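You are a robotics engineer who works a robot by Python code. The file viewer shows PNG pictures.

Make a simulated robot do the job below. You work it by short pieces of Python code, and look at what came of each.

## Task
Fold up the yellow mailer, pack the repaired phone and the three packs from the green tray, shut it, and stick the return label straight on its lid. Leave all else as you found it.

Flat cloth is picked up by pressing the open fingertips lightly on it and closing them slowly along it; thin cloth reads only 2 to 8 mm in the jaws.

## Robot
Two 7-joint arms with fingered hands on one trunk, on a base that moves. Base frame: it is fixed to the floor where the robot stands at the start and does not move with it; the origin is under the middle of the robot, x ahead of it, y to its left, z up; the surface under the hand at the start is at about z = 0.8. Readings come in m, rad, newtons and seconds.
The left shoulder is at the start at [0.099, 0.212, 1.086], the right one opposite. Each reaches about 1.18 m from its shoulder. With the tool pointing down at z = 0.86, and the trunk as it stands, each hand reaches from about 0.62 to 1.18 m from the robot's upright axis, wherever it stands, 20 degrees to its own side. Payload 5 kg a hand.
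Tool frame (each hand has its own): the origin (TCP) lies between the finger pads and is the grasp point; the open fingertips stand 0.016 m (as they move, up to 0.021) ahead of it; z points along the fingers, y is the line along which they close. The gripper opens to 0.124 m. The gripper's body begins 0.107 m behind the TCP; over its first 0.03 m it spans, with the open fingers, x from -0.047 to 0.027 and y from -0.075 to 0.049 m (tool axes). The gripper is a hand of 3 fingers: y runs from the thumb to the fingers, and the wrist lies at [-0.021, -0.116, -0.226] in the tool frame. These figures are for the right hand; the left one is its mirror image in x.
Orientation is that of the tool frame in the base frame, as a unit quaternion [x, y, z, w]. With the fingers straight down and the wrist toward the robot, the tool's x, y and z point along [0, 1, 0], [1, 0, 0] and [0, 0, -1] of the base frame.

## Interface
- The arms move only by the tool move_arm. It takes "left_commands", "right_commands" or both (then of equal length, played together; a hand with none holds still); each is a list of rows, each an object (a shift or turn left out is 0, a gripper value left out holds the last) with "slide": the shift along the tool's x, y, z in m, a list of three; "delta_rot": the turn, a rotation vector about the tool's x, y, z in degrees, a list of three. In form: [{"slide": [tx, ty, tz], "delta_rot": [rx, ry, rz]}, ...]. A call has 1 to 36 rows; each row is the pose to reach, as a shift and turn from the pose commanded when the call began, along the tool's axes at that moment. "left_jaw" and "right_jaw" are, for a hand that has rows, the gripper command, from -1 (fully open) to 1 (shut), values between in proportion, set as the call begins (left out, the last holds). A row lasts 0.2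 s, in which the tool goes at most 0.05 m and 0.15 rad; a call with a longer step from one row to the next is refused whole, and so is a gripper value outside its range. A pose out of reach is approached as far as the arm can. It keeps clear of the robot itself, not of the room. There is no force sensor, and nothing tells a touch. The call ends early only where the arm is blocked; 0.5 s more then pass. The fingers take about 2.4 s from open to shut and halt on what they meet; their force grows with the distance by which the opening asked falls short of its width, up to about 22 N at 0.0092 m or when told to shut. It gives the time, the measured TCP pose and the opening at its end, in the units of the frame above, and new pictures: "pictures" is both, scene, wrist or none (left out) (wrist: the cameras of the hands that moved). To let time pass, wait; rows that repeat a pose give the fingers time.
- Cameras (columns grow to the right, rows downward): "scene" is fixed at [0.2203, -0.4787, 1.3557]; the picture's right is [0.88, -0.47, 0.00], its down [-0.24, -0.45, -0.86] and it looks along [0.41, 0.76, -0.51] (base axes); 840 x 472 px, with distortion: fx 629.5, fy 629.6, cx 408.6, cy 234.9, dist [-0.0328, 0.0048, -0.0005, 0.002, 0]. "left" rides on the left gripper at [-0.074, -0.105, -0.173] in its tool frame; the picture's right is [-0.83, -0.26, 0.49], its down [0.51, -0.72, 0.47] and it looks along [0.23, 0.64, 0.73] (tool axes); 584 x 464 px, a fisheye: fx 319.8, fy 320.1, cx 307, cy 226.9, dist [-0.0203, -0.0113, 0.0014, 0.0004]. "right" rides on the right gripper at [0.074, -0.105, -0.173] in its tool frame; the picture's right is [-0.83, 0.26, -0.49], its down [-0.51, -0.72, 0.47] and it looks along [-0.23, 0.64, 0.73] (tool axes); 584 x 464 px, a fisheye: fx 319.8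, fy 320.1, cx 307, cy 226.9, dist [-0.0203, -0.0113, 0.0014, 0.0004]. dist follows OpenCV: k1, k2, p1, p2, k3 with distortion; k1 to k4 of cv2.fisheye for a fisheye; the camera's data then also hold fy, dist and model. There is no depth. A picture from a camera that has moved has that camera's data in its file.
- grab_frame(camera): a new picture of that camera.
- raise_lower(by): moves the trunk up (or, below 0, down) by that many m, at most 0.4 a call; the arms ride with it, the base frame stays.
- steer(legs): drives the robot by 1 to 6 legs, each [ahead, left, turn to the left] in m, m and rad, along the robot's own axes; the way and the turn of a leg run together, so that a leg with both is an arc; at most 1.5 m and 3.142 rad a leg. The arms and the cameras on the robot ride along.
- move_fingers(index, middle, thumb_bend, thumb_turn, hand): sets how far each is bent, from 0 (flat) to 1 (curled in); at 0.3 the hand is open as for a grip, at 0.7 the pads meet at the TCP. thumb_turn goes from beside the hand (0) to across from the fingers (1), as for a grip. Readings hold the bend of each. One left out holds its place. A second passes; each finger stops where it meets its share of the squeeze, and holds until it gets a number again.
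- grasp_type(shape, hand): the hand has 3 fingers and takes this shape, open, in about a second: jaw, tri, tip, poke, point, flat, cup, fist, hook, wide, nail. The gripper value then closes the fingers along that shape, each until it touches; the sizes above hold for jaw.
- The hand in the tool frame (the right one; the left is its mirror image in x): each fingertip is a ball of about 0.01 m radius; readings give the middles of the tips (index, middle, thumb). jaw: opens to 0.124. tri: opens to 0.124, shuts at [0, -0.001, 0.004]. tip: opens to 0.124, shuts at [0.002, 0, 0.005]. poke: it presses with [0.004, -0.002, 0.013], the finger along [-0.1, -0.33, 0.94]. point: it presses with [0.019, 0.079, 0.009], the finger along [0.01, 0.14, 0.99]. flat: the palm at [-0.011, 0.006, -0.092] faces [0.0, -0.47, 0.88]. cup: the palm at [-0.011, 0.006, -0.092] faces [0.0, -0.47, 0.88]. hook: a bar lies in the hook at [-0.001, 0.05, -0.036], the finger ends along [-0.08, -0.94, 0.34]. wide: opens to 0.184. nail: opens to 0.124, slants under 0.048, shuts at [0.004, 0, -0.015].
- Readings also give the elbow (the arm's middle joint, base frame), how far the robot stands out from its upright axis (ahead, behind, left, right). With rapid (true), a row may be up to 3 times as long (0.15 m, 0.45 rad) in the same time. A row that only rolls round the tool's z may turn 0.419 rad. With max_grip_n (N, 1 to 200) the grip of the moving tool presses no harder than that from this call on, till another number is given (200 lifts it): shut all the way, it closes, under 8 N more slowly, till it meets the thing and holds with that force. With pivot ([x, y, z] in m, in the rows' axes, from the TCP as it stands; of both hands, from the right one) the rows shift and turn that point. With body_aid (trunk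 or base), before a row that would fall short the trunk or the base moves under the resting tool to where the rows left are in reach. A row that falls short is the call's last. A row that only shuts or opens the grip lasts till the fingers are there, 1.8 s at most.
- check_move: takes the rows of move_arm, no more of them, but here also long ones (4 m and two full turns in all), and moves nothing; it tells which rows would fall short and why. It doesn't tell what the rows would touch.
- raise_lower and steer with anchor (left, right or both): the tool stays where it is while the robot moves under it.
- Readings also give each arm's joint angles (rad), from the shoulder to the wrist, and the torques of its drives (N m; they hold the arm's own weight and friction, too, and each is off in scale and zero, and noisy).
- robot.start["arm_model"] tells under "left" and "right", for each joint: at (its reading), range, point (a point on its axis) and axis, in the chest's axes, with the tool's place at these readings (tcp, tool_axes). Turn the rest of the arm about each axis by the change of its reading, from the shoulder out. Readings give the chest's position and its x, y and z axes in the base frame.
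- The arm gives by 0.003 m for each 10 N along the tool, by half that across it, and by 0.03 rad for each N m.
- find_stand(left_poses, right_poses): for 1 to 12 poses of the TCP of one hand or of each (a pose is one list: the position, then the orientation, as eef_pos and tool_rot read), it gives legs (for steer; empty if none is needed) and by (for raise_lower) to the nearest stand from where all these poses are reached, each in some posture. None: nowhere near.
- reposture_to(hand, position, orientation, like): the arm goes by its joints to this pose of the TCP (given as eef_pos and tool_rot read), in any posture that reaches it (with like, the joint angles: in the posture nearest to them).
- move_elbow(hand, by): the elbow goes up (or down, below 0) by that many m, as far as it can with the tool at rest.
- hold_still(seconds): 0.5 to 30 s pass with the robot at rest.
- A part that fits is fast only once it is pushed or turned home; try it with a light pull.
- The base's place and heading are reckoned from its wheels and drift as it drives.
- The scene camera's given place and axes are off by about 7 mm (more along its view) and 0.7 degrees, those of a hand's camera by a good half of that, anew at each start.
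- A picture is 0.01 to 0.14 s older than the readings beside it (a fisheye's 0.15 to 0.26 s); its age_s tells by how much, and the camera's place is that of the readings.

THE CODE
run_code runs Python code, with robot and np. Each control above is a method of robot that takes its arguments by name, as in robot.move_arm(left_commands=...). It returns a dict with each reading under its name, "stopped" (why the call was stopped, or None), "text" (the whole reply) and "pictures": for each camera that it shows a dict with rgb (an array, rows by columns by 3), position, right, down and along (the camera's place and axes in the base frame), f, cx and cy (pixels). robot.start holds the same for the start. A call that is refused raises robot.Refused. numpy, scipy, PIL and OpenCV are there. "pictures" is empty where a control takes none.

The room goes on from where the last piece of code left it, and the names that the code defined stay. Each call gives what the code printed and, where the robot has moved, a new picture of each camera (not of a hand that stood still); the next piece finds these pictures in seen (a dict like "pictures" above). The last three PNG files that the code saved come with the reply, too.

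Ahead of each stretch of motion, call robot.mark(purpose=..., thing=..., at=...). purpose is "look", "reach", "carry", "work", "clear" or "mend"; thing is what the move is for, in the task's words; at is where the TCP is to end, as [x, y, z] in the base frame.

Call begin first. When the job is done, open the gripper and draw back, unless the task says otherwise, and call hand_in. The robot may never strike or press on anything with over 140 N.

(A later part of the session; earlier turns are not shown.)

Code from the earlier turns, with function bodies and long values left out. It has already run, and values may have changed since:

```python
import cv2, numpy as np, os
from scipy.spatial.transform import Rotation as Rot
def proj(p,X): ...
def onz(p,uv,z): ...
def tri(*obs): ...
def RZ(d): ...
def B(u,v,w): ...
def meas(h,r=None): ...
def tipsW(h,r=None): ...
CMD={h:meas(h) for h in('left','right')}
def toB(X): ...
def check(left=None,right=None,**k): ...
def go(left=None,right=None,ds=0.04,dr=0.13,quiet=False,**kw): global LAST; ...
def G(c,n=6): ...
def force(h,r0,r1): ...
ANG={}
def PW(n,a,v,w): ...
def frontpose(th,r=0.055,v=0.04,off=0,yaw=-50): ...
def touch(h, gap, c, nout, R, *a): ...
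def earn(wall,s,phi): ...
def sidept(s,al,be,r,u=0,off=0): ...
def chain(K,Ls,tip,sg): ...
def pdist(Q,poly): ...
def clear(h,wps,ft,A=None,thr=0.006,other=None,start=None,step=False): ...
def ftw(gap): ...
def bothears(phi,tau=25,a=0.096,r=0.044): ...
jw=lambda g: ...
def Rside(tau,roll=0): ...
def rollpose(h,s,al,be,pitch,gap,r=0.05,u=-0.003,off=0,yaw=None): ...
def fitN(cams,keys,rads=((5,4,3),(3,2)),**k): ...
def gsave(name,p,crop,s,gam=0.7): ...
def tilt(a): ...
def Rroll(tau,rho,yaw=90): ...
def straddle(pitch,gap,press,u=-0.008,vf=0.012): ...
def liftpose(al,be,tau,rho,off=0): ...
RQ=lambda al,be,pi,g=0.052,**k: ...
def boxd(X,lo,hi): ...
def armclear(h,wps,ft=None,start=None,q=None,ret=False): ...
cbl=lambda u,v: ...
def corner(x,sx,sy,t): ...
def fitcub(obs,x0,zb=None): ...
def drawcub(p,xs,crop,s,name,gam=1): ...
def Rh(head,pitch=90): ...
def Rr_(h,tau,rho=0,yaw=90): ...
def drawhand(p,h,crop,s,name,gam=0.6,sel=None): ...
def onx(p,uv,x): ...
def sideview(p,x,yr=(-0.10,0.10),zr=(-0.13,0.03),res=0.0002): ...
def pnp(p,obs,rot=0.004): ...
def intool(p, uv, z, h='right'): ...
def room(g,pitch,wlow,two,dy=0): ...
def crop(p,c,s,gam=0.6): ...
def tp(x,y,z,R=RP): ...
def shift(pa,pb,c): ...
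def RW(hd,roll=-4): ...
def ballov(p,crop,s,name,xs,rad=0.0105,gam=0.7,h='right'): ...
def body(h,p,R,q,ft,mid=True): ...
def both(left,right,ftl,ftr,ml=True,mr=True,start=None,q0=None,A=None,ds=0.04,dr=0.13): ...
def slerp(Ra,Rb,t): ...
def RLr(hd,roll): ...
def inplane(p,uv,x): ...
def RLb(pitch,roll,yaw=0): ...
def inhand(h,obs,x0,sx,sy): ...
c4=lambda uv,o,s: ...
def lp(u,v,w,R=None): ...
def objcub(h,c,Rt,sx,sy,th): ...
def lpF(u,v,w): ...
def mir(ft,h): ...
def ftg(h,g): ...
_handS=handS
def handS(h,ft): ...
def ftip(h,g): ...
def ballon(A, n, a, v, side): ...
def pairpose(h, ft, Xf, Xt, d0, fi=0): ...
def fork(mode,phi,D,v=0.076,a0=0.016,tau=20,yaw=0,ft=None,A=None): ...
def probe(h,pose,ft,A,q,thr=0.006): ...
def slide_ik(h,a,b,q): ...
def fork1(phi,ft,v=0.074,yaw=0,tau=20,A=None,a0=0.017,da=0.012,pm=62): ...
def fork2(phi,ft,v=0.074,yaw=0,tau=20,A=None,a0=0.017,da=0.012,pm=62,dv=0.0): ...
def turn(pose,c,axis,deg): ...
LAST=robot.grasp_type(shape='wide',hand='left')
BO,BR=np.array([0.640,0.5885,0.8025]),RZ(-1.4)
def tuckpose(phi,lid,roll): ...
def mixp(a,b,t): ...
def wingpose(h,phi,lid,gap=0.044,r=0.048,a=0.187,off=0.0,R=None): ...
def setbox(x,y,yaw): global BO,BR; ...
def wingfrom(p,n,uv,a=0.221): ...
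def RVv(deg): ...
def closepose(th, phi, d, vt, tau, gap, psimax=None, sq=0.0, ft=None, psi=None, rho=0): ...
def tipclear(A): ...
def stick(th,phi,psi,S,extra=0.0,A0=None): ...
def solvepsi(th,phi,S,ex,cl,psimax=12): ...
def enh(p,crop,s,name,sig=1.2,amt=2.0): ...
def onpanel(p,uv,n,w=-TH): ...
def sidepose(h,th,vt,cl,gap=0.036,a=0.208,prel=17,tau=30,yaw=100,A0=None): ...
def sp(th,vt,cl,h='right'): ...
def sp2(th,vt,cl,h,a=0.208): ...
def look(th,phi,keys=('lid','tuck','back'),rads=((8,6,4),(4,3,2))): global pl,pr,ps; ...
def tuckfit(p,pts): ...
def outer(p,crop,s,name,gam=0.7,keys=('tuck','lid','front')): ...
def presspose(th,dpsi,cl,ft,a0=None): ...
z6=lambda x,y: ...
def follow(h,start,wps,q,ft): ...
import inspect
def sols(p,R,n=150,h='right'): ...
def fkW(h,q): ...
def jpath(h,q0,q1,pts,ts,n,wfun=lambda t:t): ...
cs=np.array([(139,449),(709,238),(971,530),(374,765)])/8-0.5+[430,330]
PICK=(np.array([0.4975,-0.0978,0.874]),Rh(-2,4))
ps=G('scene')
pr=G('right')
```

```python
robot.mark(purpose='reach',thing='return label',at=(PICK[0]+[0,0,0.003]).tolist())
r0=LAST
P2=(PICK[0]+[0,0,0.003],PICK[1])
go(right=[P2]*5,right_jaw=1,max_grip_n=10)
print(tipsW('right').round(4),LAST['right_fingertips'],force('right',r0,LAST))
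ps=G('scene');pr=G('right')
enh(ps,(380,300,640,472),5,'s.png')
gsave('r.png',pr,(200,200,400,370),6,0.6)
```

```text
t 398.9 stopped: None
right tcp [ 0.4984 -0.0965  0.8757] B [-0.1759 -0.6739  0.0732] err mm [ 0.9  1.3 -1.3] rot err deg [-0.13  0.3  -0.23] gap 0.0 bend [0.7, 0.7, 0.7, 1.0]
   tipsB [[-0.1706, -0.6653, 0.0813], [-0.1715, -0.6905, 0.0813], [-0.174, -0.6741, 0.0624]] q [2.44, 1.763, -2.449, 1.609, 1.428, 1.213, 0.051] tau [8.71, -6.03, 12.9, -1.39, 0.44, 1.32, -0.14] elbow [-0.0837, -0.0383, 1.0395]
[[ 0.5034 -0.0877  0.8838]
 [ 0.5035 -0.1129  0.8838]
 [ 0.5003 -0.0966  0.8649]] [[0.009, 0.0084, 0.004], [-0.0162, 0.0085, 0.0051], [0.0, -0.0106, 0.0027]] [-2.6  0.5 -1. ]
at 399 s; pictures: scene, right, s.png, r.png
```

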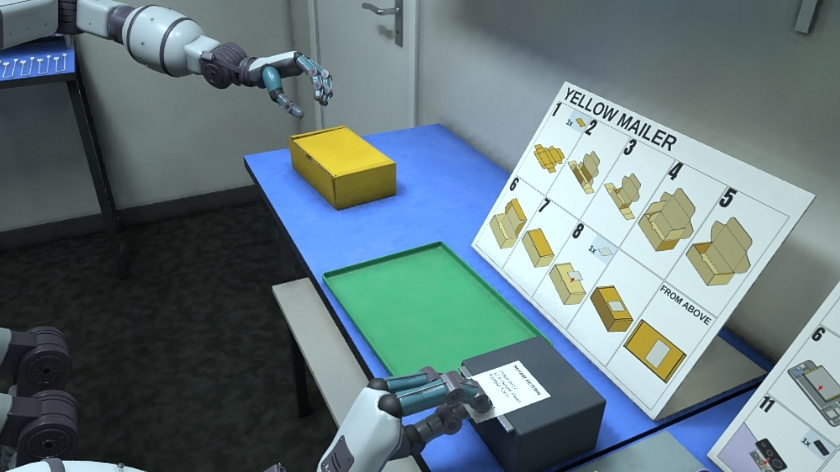

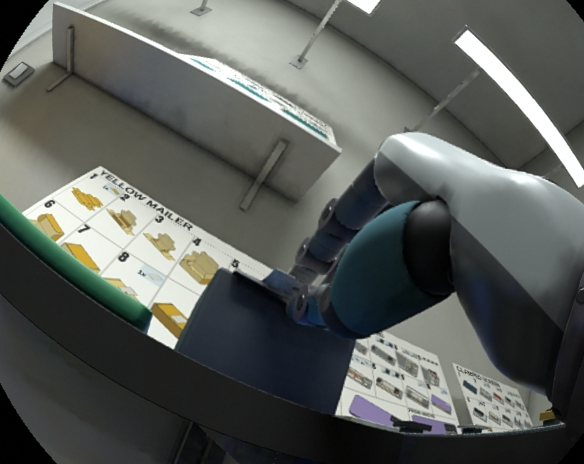

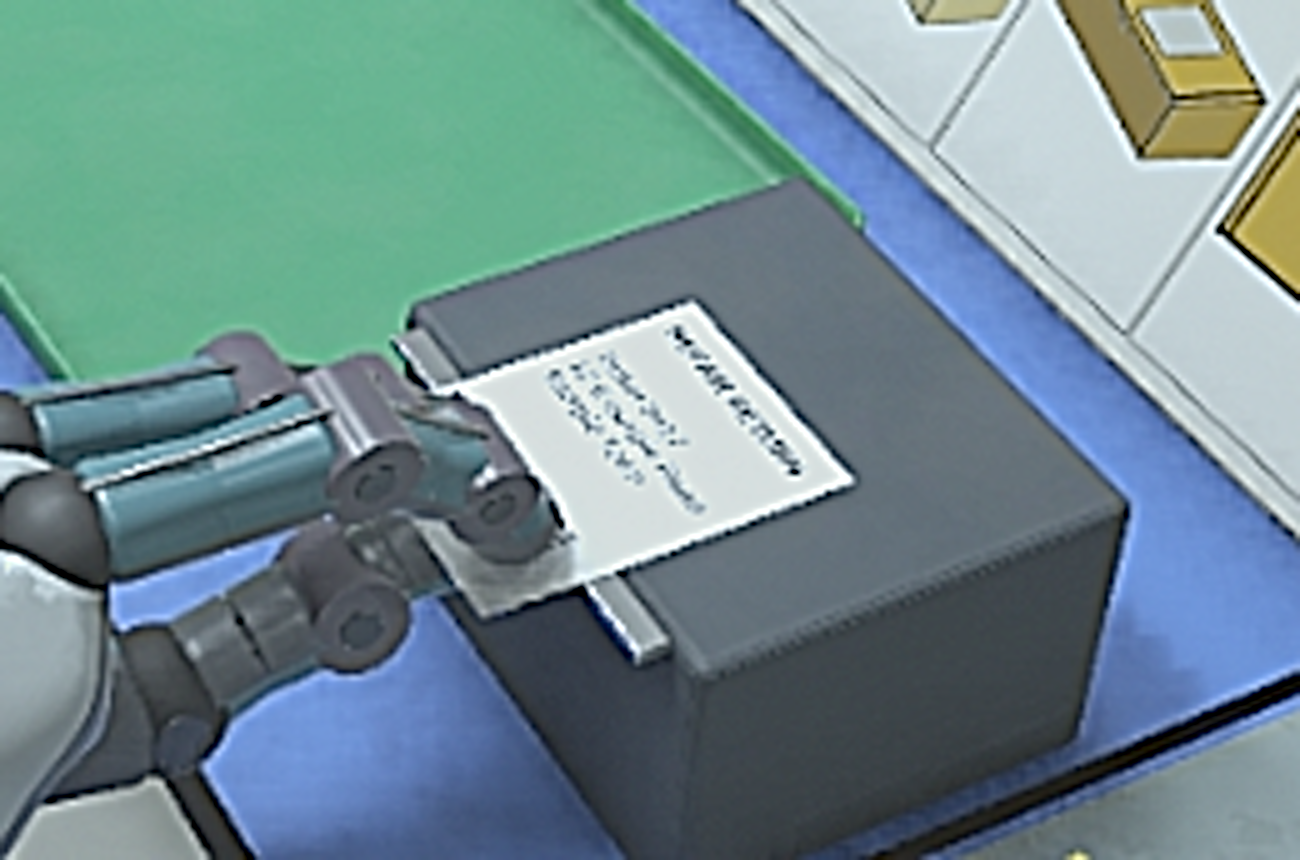

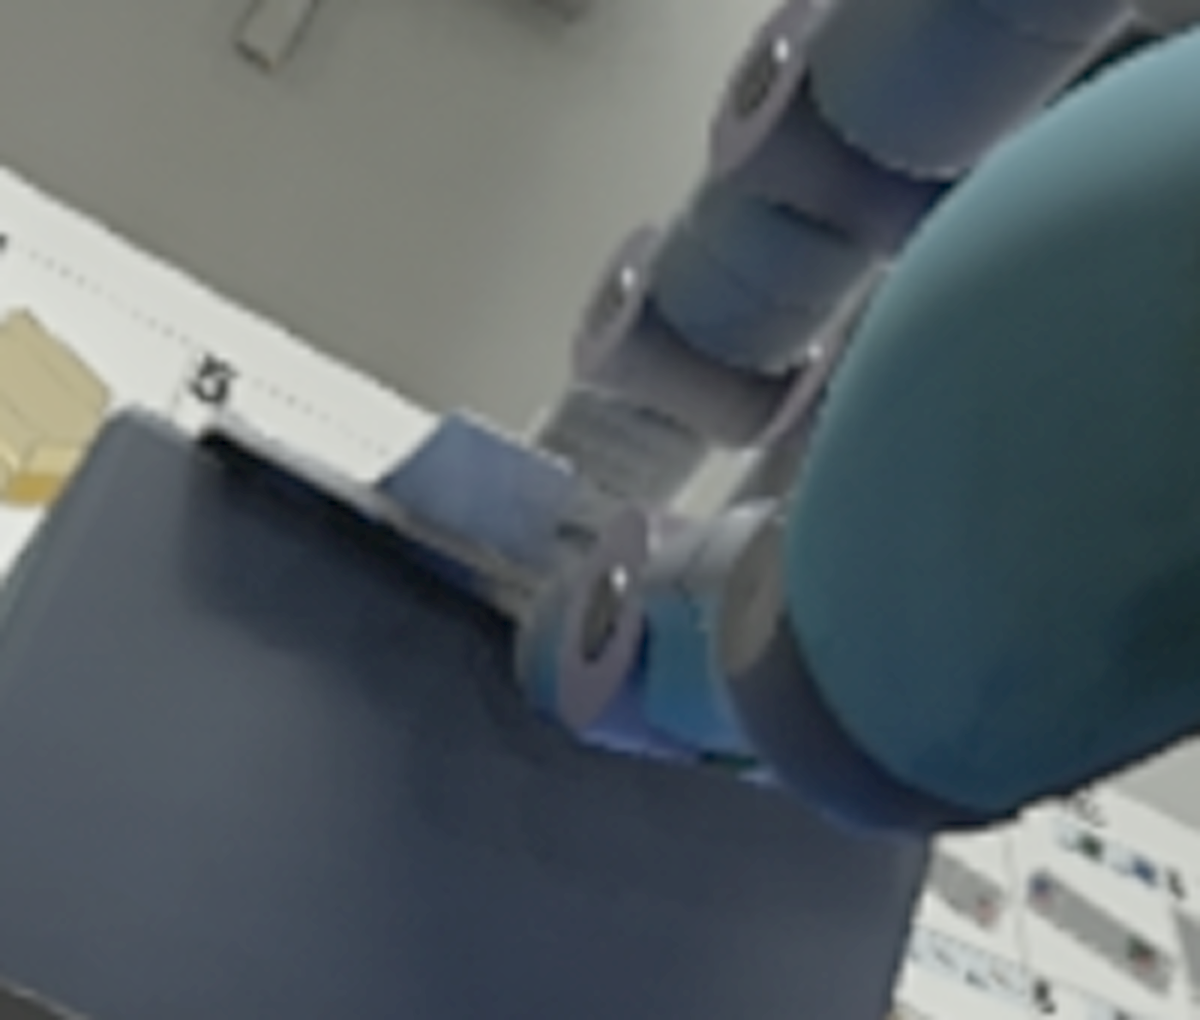

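```python
def peel(L,th,pitch):
    t=np.radians(th);d=RZ(-2)@np.array([L*(1-np.cos(t)),0,L*np.sin(t)])
    g0=PICK[0]+[0,0,0.001]+PICK[1]@[0,0,0.004];R=Rh(-2,pitch)
    return (g0+d-R@[0,0,0.004],R,0.01)
PE=[peel(0.02,20,10),peel(0.028,30,17),peel(0.038,35,23),peel(0.05,37,28)]
PE2=[peel(0.065,38,31),peel(0.082,39,32),peel(0.10,40,32)]
for p in PE+PE2: print(p[0].round(4))
check(right=PE+PE2)
robot.mark(purpose='work',thing='return label',at=PE2[-1][0].tolist())
r0=LAST
go(right=PE)
print(tipsW('right').round(4),LAST['right_fingertips'],force('right',r0,LAST))
ps=G('scene');pr=G('right')
enh(ps,(380,290,640,472),5,'s.png')
gsave('r.png',pr,(180,180,400,370),6,0.6)
```

```text
[ 0.4988 -0.0978  0.8823]
[ 0.5014 -0.0979  0.8899]
[ 0.5047 -0.0981  0.8981]
[ 0.508  -0.0982  0.9067]
[ 0.5118 -0.0983  0.9168]
[ 0.5164 -0.0985  0.9284]
[ 0.5215 -0.0986  0.9411]
10 rows: every row is in reach
right fingertips at the last pose, as now bent (base frame): [[0.529, -0.09, 0.946], [0.529, -0.115, 0.945], [0.518, -0.098, 0.931]]
t 400.2 stopped: None
right tcp [ 0.5066 -0.0966  0.9069] B [-0.1677 -0.6743  0.1044] err mm [-1.4  1.6  0.2] rot err deg [ 0.06  0.13 -0.14] gap 0.0 bend [0.7, 0.71, 0.7, 1.0]
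   tipsB [[-0.1601, -0.6669, 0.1095], [-0.1623, -0.6907, 0.1078], [-0.1692, -0.6737, 0.0966]] q [2.269, 1.916, -1.997, 1.772, 1.3, 0.51, 0.164] tau [5.34, 0.4, 16.59, -0.81, 0.55, 1.68, -0.04] elbow [-0.1555, -0.0251, 1.0674]
[[ 0.5139 -0.0889  0.912 ]
 [ 0.5127 -0.1127  0.9103]
 [ 0.5051 -0.096   0.8991]] [[0.008, 0.0078, 0.0038], [-0.0159, 0.0062, 0.0043], [0.0005, -0.0076, 0.0023]] [-12.6   0.8   3.2]
at 400 s; pictures: scene, right, s.png, r.png
```

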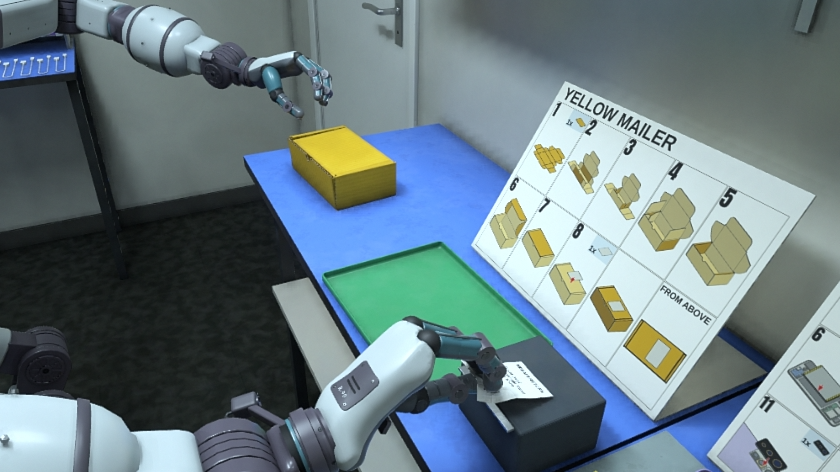

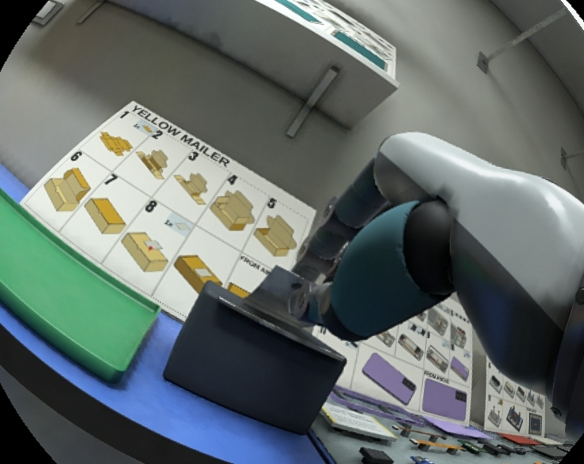

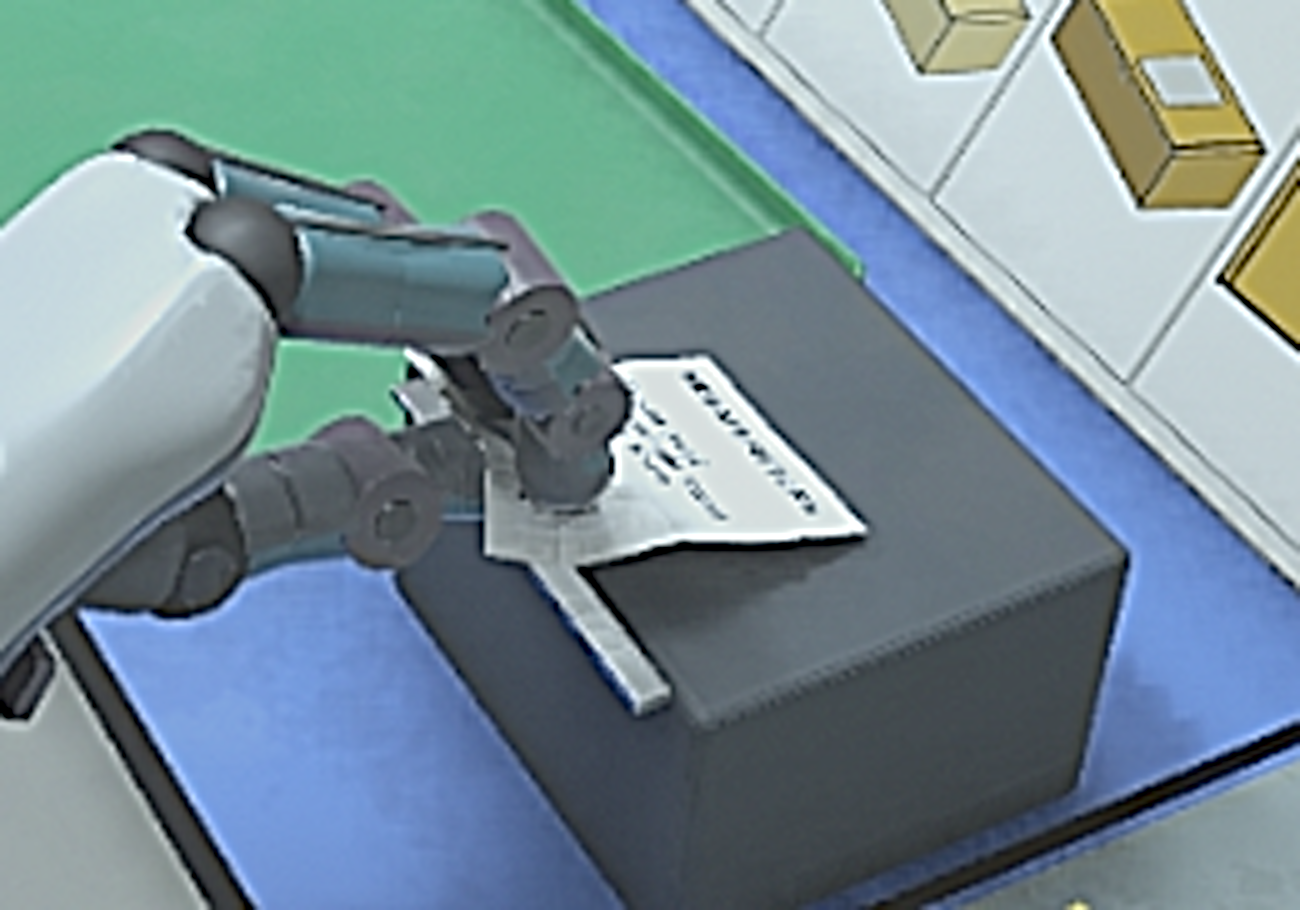

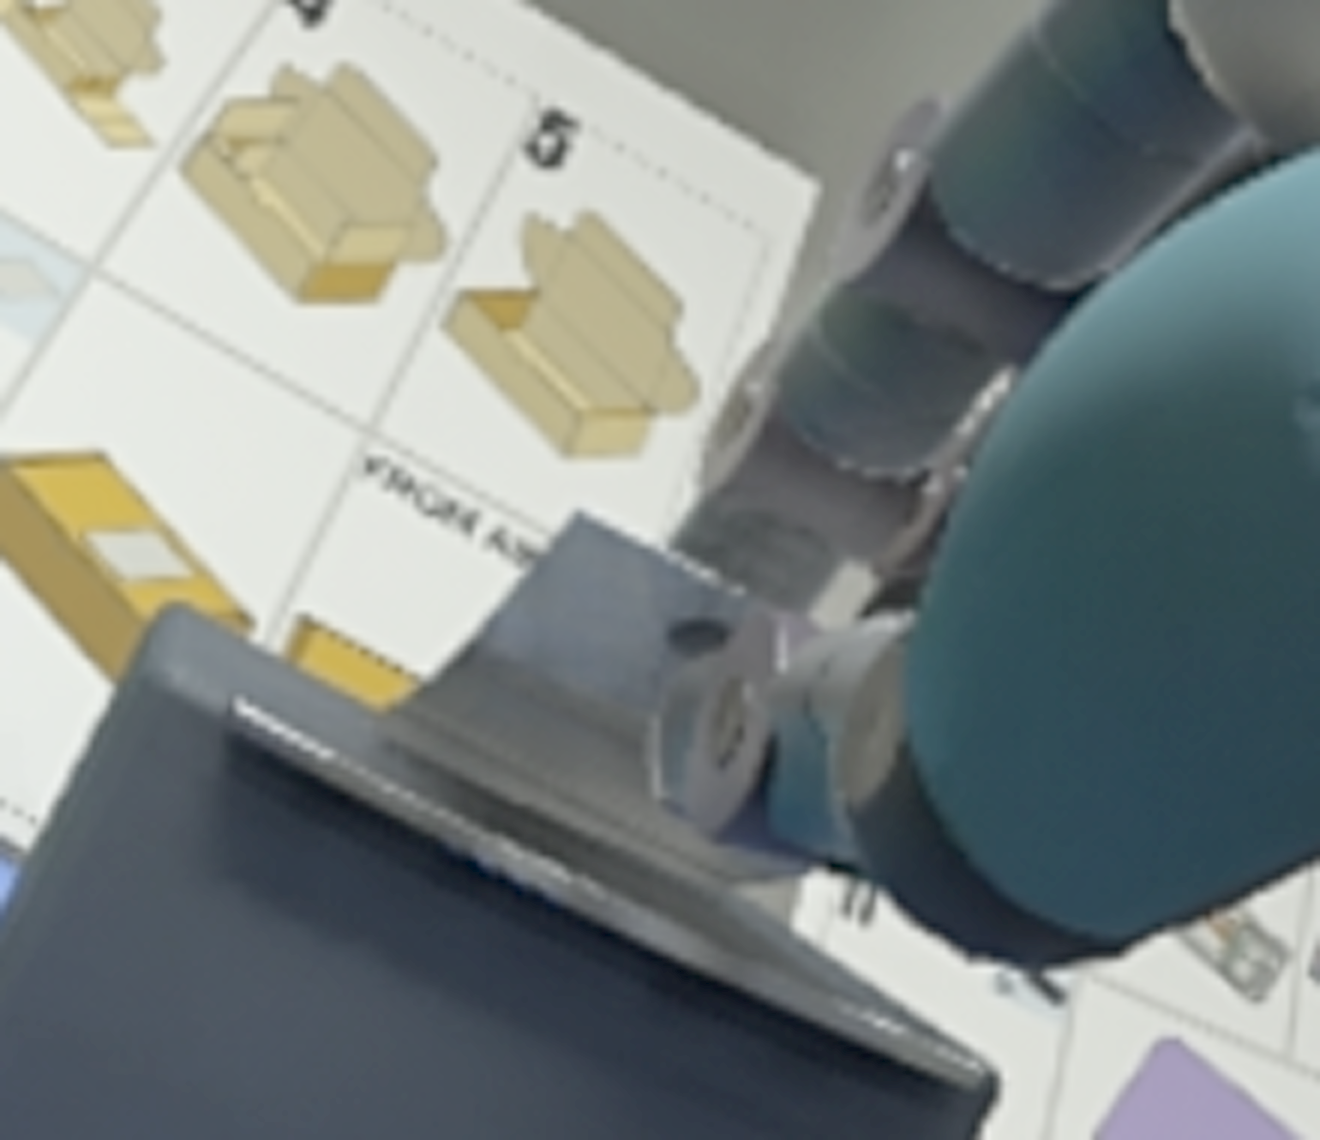

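```python
L1=[(np.array([0.512,-0.098,0.925]),Rh(-2,27),0.012),(np.array([0.514,-0.092,0.948]),Rh(-2,25),0.015),(np.array([0.515,-0.06,0.962]),Rh(-1,23),0.025)]
check(right=L1)
robot.mark(purpose='carry',thing='return label',at=B(-0.023,-0.018,0.11).tolist())
go(right=L1)
print(LAST['right_fingertips'])
ps=G('scene');pr=G('right')
enh(ps,(360,230,620,412),5,'s.png')
gsave('r.png',pr,(180,200,400,390),6,0.6)
```

```text
6 rows: every row is in reach
right fingertips at the last pose, as now bent (base frame): [[0.522, -0.052, 0.968], [0.52, -0.076, 0.966], [0.514, -0.06, 0.954]]
t 401.9 stopped: None
right tcp [ 0.5137 -0.0586  0.9611] B [-0.1591 -0.6366  0.1586] err mm [-1.3  1.4 -0.9] rot err deg [ 0.08 -0.16 -0.3 ] gap 0.0 bend [0.7, 0.71, 0.7, 1.0]
   tipsB [[-0.1509, -0.6294, 0.1638], [-0.1527, -0.6535, 0.1631], [-0.1599, -0.6361, 0.1507]] q [2.309, 1.939, -1.957, 1.873, 1.41, 0.504, 0.038] tau [5.45, -1.35, 16.45, -0.14, 0.38, 1.61, -0.06] elbow [-0.1627, -0.0222, 1.062]
[[0.0077, 0.0078, 0.0051], [-0.0164, 0.0071, 0.0051], [0.0005, -0.0076, 0.0023]]
at 402 s; pictures: scene, right, s.png, r.png
```

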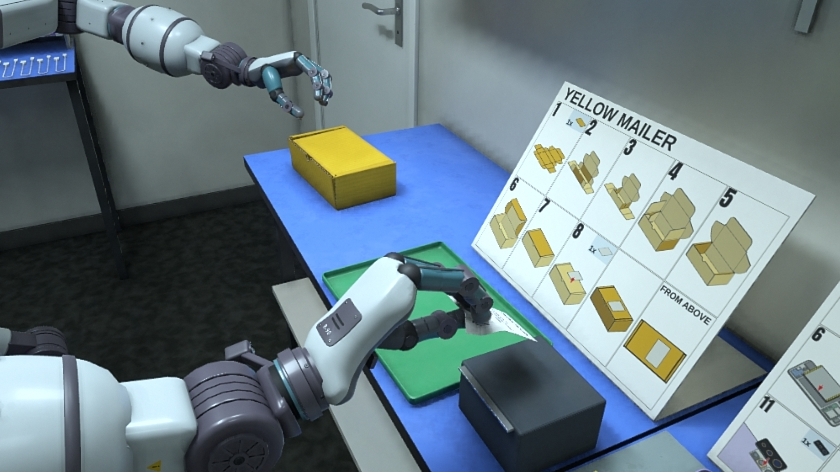

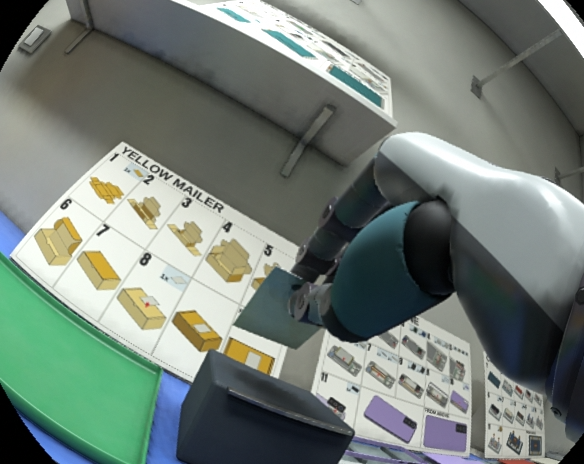

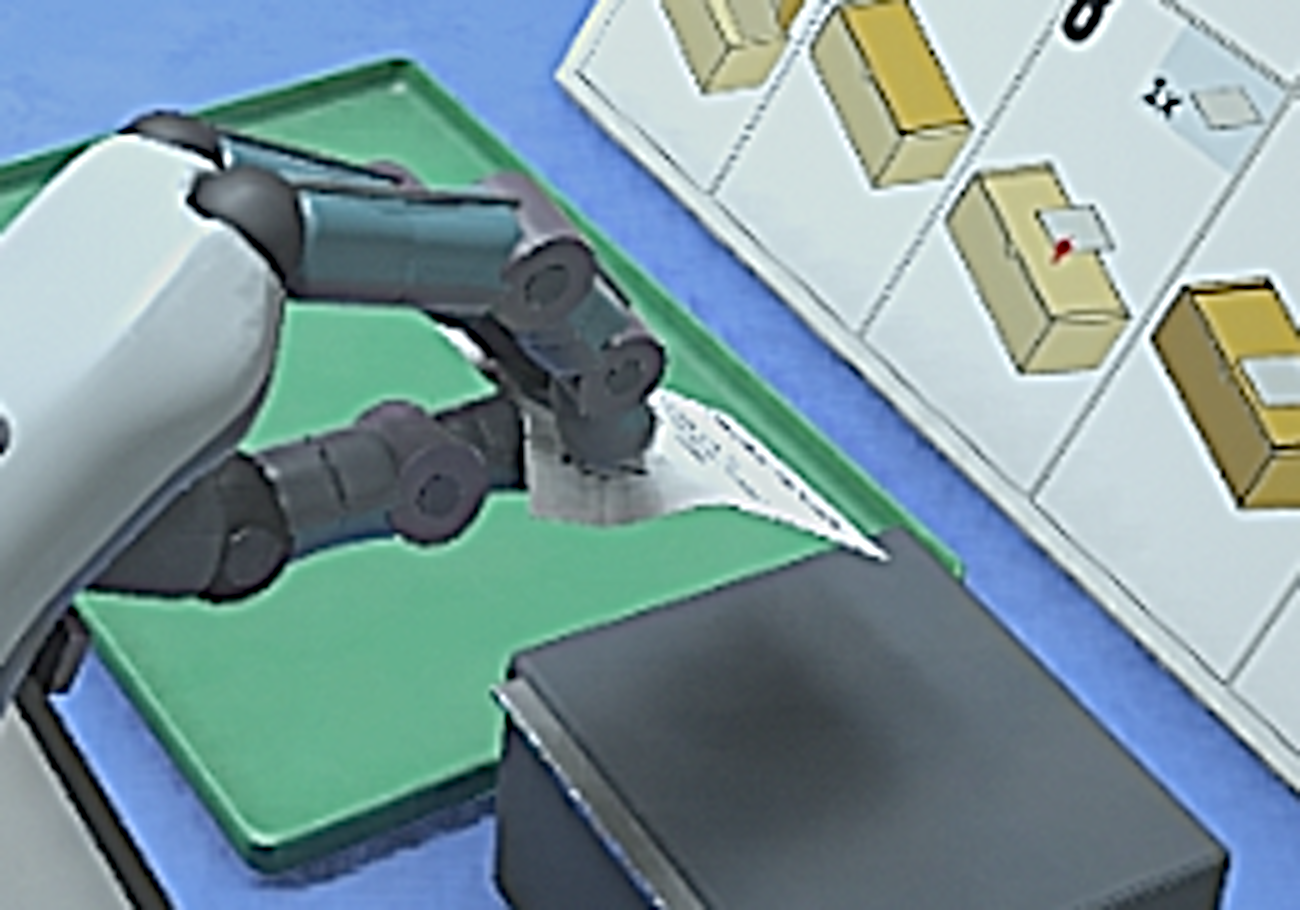

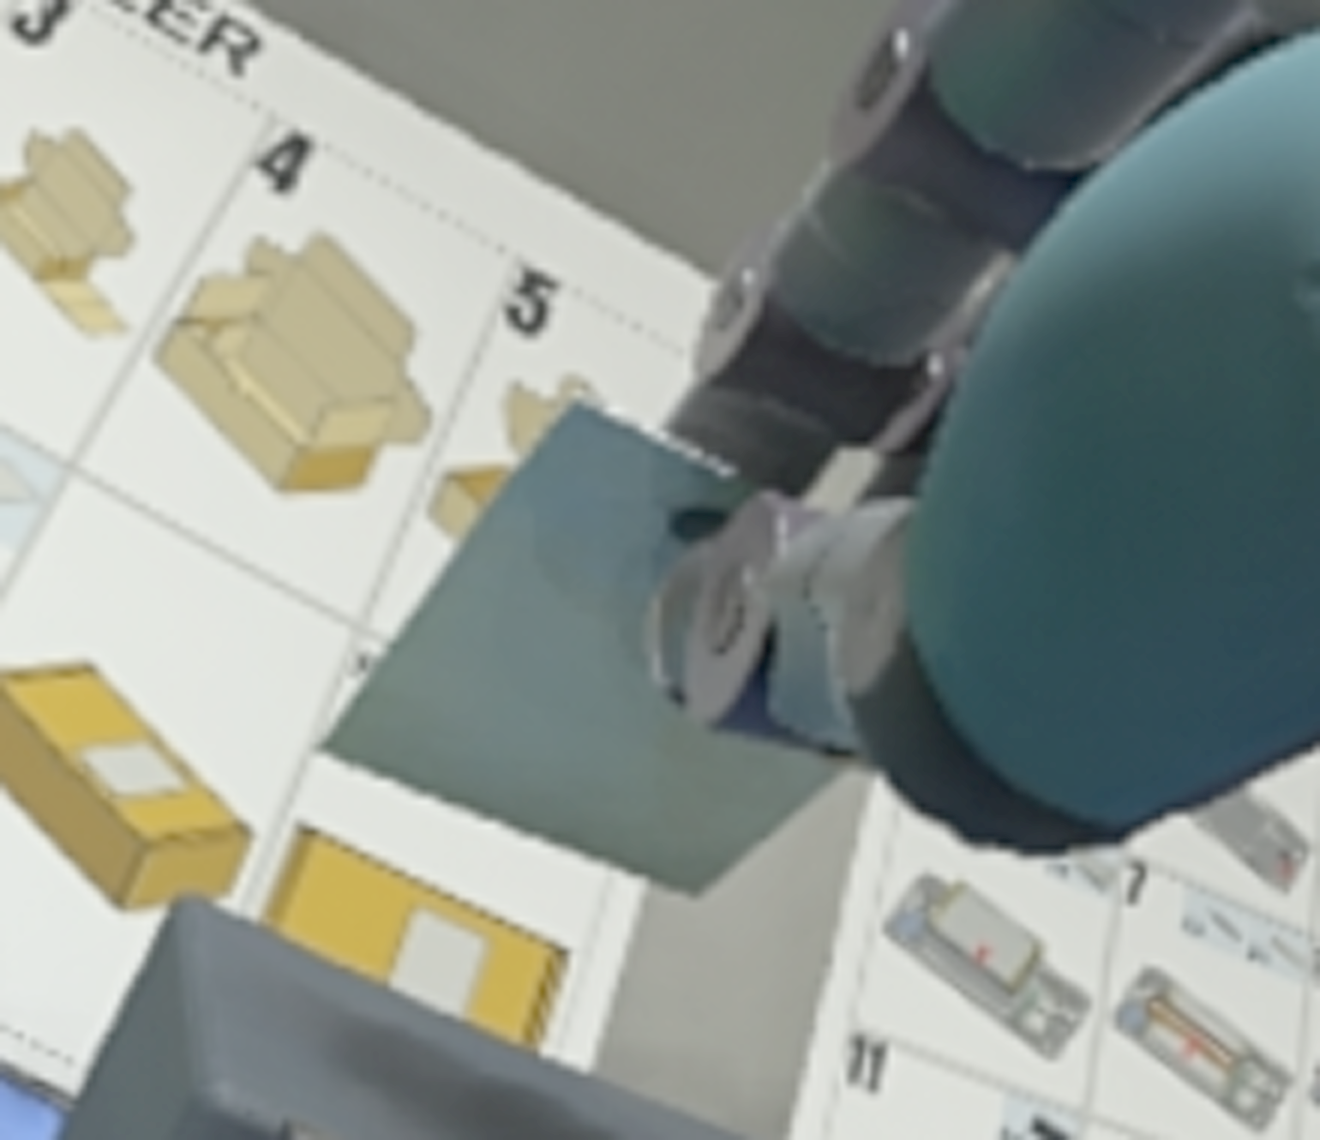

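```python
S=lambda uv:np.array(uv)/5-0.5+[360,230]-np.array([3.5,3.0])
Rr=lambda uv:np.array(uv)/6-0.5+[180,200]-np.array([0.5,1.0])
pT,RT=meas('right')
print('tips in scene crop',((proj(ps,tipsW('right'))-[360,230]+0.5)*5).round(0))
LC={}
for n,a,b in [('NL',(435,322),(578,398)),('FL',(715,410),(320,747)),('FR',(888,560),(697,895))]:
    X,res=tri((ps,S(a)),(pr,Rr(b)));LC[n]=RT.T@(X-pT);print(n,X.round(4),res,'tool',LC[n].round(4))
print(np.linalg.norm(LC['FL']-LC['NL']),np.linalg.norm(LC['FL']-LC['FR']))
for z in (0.955,0.95,0.945,0.94):
    X=onz(ps,S((533,512)),z)[0];print('NR',z,X.round(4),(RT.T@(X-pT)).round(4),np.linalg.norm(RT.T@(X-pT)-LC['FR']).round(4),np.linalg.norm(RT.T@(X-pT)-LC['NL']).round(4))
```

```text
tips in scene crop [[526. 348.]
 [588. 415.]
 [506. 428.]]
NL [ 0.509  -0.0282  0.9664] [array([ 0. , -0.1]), array([-0. ,  0.1])] tool [ 0.0303  0.0028 -0.007 ]
FL [ 0.5821 -0.0344  0.9185] [array([0.3, 1.5]), array([-0.5, -2. ])] tool [ 0.0256 -0.0129  0.0791]
FR [ 0.5826 -0.0958  0.9218] [array([0.1, 0.3]), array([-0.1, -0.4])] tool [-0.0357 -0.0091  0.0795]
0.08757622249037754 0.0614346596421009
NR 0.955 [ 0.5014 -0.0795  0.955 ] [-0.0212 -0.0102 -0.0086] 0.0892 0.0531
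NR 0.95 [ 0.5049 -0.0745  0.95  ] [-0.0161 -0.0135 -0.0035] 0.0853 0.0493
NR 0.945 [ 0.5084 -0.0695  0.945 ] [-0.0111 -0.0168  0.0016] 0.082 0.0465
NR 0.94 [ 0.5119 -0.0645  0.94  ] [-0.006  -0.0201  0.0067] 0.0793 0.045
at 402 s; pictures: none, as the robot has not moved
```

```python
cp=np.array(LAST['chest position']);cR=np.array(LAST['chest axes']).T
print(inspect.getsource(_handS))
for rho in (-34,34): print(rho,np.degrees(Rot.from_matrix(Rr_('left',32,rho,100).T@CMD['left'][1]).magnitude()))
FTR=np.array(LAST['right_fingertips']);FTL=np.array(LAST['left_fingertips'])
LID=0.070
RP=Rh(2.3,27)
HOV=(B(-0.023,-0.016,LID+0.065),RP);LAY=(B(-0.028,-0.016,LID+0.028),RP)
carry=[(np.array([0.535,0.12,0.975]),Rh(0,23)),(np.array([0.585,0.40,0.972]),Rh(1.5,25)),(B(-0.028,-0.06,LID+0.082),RP),HOV]
st,qq=both(None,carry+[LAY],FTL,FTR)
for tip in (2,1,0):
  for tau in (45,55,65):
    for rho in ((-34,-20) if tip==2 else (10,20)):
      for yaw in (100,):
        R=Rr_('left',tau,rho,yaw);p=B(0.034,-0.02,LID+0.010)-R@FTL[tip]
        print(tip,tau,rho,yaw,'tips w',(toB(p+FTL@R.T)[:,2]-LID).round(3),end=' ')
        both([(p+[0,0,0.02],R),(p,R)],None,FTL,FTR,start={'left':CMD['left'],'right':LAY},q0={'left':np.array(LAST['left_joint angles']),'right':qq['right']})
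```

```text
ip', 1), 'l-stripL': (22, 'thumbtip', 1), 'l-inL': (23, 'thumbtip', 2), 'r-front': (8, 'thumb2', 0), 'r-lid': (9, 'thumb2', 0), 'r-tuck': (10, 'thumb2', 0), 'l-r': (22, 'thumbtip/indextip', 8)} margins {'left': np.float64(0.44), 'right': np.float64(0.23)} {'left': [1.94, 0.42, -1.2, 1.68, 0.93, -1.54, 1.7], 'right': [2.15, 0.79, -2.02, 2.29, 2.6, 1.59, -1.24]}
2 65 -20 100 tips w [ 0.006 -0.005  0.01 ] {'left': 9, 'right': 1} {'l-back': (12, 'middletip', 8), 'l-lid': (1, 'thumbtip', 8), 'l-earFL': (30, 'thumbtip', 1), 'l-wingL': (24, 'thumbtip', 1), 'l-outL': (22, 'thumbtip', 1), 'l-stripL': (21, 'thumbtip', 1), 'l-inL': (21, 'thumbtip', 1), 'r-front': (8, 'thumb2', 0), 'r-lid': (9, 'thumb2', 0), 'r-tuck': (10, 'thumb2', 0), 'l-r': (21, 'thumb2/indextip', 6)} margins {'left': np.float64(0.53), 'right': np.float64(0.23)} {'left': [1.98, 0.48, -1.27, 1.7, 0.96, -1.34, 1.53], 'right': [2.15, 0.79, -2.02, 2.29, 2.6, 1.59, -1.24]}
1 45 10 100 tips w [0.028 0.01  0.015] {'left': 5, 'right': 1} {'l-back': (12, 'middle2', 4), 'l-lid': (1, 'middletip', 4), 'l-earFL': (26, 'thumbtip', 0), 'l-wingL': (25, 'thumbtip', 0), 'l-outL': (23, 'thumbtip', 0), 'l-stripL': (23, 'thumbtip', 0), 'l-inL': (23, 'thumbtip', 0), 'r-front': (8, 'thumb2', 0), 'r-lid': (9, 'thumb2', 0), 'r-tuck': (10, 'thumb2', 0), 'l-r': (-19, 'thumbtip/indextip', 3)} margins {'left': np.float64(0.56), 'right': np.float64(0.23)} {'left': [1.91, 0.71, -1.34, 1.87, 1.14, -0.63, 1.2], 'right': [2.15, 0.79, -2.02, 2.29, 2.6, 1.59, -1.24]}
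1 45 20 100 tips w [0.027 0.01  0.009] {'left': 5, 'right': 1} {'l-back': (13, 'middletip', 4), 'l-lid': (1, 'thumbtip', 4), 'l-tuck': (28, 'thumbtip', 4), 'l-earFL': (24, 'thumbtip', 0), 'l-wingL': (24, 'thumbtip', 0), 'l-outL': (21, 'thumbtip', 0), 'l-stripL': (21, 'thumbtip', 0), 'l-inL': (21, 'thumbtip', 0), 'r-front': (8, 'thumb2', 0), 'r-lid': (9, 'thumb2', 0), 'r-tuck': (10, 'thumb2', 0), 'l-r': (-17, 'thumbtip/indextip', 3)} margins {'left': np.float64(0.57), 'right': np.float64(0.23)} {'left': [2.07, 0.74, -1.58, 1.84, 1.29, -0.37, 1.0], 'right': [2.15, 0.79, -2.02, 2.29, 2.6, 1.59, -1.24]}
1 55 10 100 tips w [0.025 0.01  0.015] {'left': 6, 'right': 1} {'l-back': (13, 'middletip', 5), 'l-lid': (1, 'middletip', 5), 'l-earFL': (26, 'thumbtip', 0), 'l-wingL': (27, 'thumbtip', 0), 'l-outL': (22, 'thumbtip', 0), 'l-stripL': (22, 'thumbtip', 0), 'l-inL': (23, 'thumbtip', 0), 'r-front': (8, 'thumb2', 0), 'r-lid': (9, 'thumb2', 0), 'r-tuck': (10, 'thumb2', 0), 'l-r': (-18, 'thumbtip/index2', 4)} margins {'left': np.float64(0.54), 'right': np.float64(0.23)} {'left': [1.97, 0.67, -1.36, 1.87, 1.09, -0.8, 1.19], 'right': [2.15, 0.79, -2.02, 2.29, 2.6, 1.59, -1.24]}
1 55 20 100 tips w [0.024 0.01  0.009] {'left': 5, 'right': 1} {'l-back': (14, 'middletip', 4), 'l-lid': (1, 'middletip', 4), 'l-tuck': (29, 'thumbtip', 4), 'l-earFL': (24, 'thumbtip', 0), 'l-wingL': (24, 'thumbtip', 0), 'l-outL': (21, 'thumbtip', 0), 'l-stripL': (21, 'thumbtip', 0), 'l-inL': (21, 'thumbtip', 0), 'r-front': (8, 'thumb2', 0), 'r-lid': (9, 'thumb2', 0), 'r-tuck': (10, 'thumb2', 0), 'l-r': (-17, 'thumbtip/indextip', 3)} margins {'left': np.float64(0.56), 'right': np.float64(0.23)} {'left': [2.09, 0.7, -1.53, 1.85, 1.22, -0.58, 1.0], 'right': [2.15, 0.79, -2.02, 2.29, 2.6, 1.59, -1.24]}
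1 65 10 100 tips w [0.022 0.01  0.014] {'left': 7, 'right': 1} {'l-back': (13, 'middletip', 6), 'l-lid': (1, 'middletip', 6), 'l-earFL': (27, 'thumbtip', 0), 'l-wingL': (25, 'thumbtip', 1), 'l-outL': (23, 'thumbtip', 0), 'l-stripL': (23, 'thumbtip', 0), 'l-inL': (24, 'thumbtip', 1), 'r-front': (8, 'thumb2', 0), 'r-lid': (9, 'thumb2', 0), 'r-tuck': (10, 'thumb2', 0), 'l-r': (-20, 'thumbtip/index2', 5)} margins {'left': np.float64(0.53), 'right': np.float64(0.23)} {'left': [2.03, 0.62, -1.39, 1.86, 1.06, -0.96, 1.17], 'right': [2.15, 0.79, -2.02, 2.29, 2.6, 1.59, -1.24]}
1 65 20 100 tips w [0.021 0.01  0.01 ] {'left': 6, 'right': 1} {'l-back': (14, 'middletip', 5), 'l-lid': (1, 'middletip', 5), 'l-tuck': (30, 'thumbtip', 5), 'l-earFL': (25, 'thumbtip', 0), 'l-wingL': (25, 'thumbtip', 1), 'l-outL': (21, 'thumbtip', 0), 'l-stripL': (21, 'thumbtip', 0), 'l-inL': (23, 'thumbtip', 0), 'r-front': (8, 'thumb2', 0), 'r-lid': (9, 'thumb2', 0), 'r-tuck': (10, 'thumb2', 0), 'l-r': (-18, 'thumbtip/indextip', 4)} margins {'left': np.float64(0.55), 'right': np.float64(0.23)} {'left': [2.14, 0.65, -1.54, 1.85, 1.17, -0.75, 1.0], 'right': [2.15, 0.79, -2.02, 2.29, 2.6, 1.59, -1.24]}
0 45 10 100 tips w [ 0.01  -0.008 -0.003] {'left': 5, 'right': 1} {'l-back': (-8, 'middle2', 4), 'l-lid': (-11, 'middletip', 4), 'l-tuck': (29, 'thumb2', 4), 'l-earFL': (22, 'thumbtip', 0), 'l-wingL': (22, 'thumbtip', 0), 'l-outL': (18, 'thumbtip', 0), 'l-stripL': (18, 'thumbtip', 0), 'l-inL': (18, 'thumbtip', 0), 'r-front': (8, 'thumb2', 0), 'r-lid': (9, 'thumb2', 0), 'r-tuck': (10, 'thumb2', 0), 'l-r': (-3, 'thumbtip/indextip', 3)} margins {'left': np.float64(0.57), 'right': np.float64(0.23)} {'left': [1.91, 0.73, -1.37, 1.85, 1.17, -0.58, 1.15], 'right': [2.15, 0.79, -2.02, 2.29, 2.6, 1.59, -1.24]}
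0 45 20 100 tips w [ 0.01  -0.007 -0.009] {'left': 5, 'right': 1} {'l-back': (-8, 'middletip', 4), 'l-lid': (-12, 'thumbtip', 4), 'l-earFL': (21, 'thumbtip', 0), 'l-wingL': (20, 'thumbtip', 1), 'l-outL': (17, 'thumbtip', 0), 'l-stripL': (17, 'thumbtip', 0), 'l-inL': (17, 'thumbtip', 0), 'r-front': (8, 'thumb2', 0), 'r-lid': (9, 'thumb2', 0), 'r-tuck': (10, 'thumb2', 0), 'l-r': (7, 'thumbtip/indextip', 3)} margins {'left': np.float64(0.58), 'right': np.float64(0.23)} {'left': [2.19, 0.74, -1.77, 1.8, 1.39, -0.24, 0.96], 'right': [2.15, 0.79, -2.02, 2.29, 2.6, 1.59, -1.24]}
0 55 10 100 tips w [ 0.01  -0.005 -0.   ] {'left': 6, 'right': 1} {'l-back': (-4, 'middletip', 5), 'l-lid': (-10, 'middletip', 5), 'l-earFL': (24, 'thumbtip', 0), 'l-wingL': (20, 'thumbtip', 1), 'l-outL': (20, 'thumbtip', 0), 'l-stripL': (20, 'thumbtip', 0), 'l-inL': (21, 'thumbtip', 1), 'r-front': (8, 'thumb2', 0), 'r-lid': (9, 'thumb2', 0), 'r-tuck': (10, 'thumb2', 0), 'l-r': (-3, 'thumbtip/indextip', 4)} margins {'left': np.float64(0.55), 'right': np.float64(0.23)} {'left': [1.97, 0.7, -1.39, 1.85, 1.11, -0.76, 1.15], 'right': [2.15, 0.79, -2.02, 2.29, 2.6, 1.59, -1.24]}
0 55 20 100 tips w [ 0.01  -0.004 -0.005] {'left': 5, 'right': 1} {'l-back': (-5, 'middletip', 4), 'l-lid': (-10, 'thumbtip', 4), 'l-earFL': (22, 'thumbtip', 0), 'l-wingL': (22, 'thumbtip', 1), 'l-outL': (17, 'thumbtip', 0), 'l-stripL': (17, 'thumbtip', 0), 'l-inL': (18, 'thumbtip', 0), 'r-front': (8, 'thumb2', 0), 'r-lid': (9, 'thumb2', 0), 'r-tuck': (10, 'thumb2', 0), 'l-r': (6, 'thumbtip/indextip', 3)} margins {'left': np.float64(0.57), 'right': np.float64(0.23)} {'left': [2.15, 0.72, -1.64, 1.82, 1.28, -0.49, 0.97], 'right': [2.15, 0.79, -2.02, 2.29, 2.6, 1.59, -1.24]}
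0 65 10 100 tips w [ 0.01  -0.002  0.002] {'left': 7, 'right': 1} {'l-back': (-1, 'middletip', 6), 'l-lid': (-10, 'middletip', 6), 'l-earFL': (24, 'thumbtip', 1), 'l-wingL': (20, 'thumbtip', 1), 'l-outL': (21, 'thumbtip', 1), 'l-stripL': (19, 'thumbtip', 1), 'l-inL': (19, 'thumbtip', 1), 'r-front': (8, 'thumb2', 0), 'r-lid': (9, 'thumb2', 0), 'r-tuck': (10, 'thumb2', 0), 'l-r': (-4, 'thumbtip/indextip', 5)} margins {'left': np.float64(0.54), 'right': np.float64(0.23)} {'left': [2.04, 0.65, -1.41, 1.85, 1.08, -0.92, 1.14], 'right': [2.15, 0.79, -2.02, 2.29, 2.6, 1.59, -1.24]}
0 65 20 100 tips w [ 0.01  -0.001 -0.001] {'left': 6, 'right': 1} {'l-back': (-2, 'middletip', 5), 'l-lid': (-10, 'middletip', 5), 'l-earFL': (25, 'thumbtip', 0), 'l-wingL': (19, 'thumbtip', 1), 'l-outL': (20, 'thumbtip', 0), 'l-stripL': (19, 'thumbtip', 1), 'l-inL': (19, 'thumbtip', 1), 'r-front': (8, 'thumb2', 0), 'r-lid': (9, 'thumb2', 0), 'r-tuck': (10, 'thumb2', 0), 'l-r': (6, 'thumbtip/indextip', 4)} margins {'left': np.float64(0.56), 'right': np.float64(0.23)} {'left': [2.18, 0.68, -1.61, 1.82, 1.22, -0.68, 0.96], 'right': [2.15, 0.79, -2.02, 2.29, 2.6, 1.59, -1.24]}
at 402 s; pictures: none, as the robot has not moved
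```

```python
for rho in (-34,34): print(rho,np.degrees(Rot.from_matrix(Rr_('left',32,rho,100).T@CMD['left'][1]).magnitude()).round(1))
st,qq=both(None,carry+[LAY],FTL,FTR)
for tau,rho,yaw in [(40,-40,100),(45,-45,100),(48,-40,95),(50,-50,100)]:
    R=Rr_('left',tau,rho,yaw);p=B(0.034,-0.02,LID+0.010)-R@FTL[2]
    print(tau,rho,yaw,'tips',(toB(p+FTL@R.T)-[0,0,LID]).round(3).tolist(),'cam',toB(p+R@[-0.074,-0.105,-0.173]).round(3))
    both([(p+BR@[0,0.04,0.03],R),(p,R)],None,FTL,FTR,start={'left':CMD['left'],'right':LAY},q0={'left':np.array(LAST['left_joint angles']),'right':qq['right']})
check(right=carry+[LAY])
```

```text
-34 67.2
34 14.3
{'left': 1, 'right': 20} {'r-front': (8, 'thumb2', 19), 'r-tuck': (10, 'thumb2', 19), 'r-lid': (9, 'thumb2', 19)} margins {'left': np.float64(0.57), 'right': np.float64(0.07)} {'left': [2.15, 1.06, -1.79, 1.95, 1.21, 0.17, 0.94], 'right': [2.15, 0.79, -2.02, 2.29, 2.6, 1.59, -1.24]}
40 -40 100 tips [[0.083, -0.011, -0.011], [0.07, 0.003, -0.027], [0.034, -0.02, 0.01]] cam [0.034 0.048 0.275]
{'left': 12, 'right': 1} {'l-back': (-2, 'middletip', 11), 'l-lid': (0, 'middletip', 9), 'l-earBL': (21, 'middletip', 5), 'l-wingL': (15, 'middletip', 5), 'l-outL': (20, 'middletip', 5), 'l-stripL': (17, 'middletip', 4), 'l-inL': (17, 'middletip', 4), 'r-front': (8, 'thumb2', 0), 'r-lid': (9, 'thumb2', 0), 'r-tuck': (10, 'thumb2', 0), 'l-r': (27, 'thumb2/indextip', 11)} margins {'left': np.float64(0.54), 'right': np.float64(0.23)} {'left': [1.86, 0.55, -1.16, 1.7, 1.15, -1.21, 1.84], 'right': [2.15, 0.79, -2.02, 2.29, 2.6, 1.59, -1.24]}
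45 -45 100 tips [[0.081, -0.006, -0.012], [0.066, 0.009, -0.026], [0.034, -0.02, 0.01]] cam [0.04  0.029 0.281]
{'left': 13, 'right': 1} {'l-back': (-6, 'middletip', 12), 'l-lid': (-2, 'middletip', 10), 'l-earBL': (18, 'middletip', 6), 'l-wingL': (13, 'middletip', 6), 'l-outL': (18, 'middle2', 6), 'l-stripL': (15, 'middletip', 6), 'l-inL': (15, 'middletip', 6), 'r-front': (8, 'thumb2', 0), 'r-lid': (9, 'thumb2', 0), 'r-tuck': (10, 'thumb2', 0), 'l-r': (27, 'thumb2/indextip', 12)} margins {'left': np.float64(0.52), 'right': np.float64(0.23)} {'left': [1.87, 0.5, -1.14, 1.68, 1.11, -1.37, 1.9], 'right': [2.15, 0.79, -2.02, 2.29, 2.6, 1.59, -1.24]}
48 -40 95 tips [[0.082, -0.004, -0.008], [0.068, 0.011, -0.022], [0.034, -0.02, 0.01]] cam [0.026 0.02  0.283]
{'left': 13, 'right': 1} {'l-back': (-4, 'middletip', 12), 'l-lid': (-2, 'middletip', 11), 'l-earBL': (20, 'middletip', 6), 'l-wingL': (15, 'middletip', 6), 'l-outL': (19, 'middletip', 6), 'l-stripL': (17, 'middletip', 6), 'l-inL': (17, 'middletip', 6), 'r-front': (8, 'thumb2', 0), 'r-lid': (9, 'thumb2', 0), 'r-tuck': (10, 'thumb2', 0), 'l-r': (25, 'thumb2/indextip', 12)} margins {'left': np.float64(0.51), 'right': np.float64(0.23)} {'left': [1.83, 0.48, -1.1, 1.72, 0.99, -1.43, 1.91], 'right': [2.15, 0.79, -2.02, 2.29, 2.6, 1.59, -1.24]}
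50 -50 100 tips [[0.079, -0.001, -0.012], [0.063, 0.014, -0.024], [0.034, -0.02, 0.01]] cam [0.046 0.01  0.284]
{'left': 14, 'right': 1} {'l-back': (-9, 'middletip', 13), 'l-lid': (-4, 'middletip', 12), 'l-earBL': (16, 'middletip', 7), 'l-wingL': (11, 'middletip', 7), 'l-outL': (15, 'middle2', 7), 'l-stripL': (13, 'middletip', 7), 'l-inL': (13, 'middletip', 7), 'r-front': (8, 'thumb2', 0), 'r-lid': (9, 'thumb2', 0), 'r-tuck': (10, 'thumb2', 0), 'l-r': (28, 'thumb2/indextip', 13)} margins {'left': np.float64(0.46), 'right': np.float64(0.23)} {'left': [1.88, 0.45, -1.12, 1.66, 1.07, -1.52, 1.95], 'right': [2.15, 0.79, -2.02, 2.29, 2.6, 1.59, -1.24]}
20 rows: every row is in reach
right fingertips at the last pose, as now bent (base frame): [[0.628, 0.575, 0.906], [0.628, 0.551, 0.905], [0.619, 0.567, 0.892]]
at 402 s; pictures: scene
```

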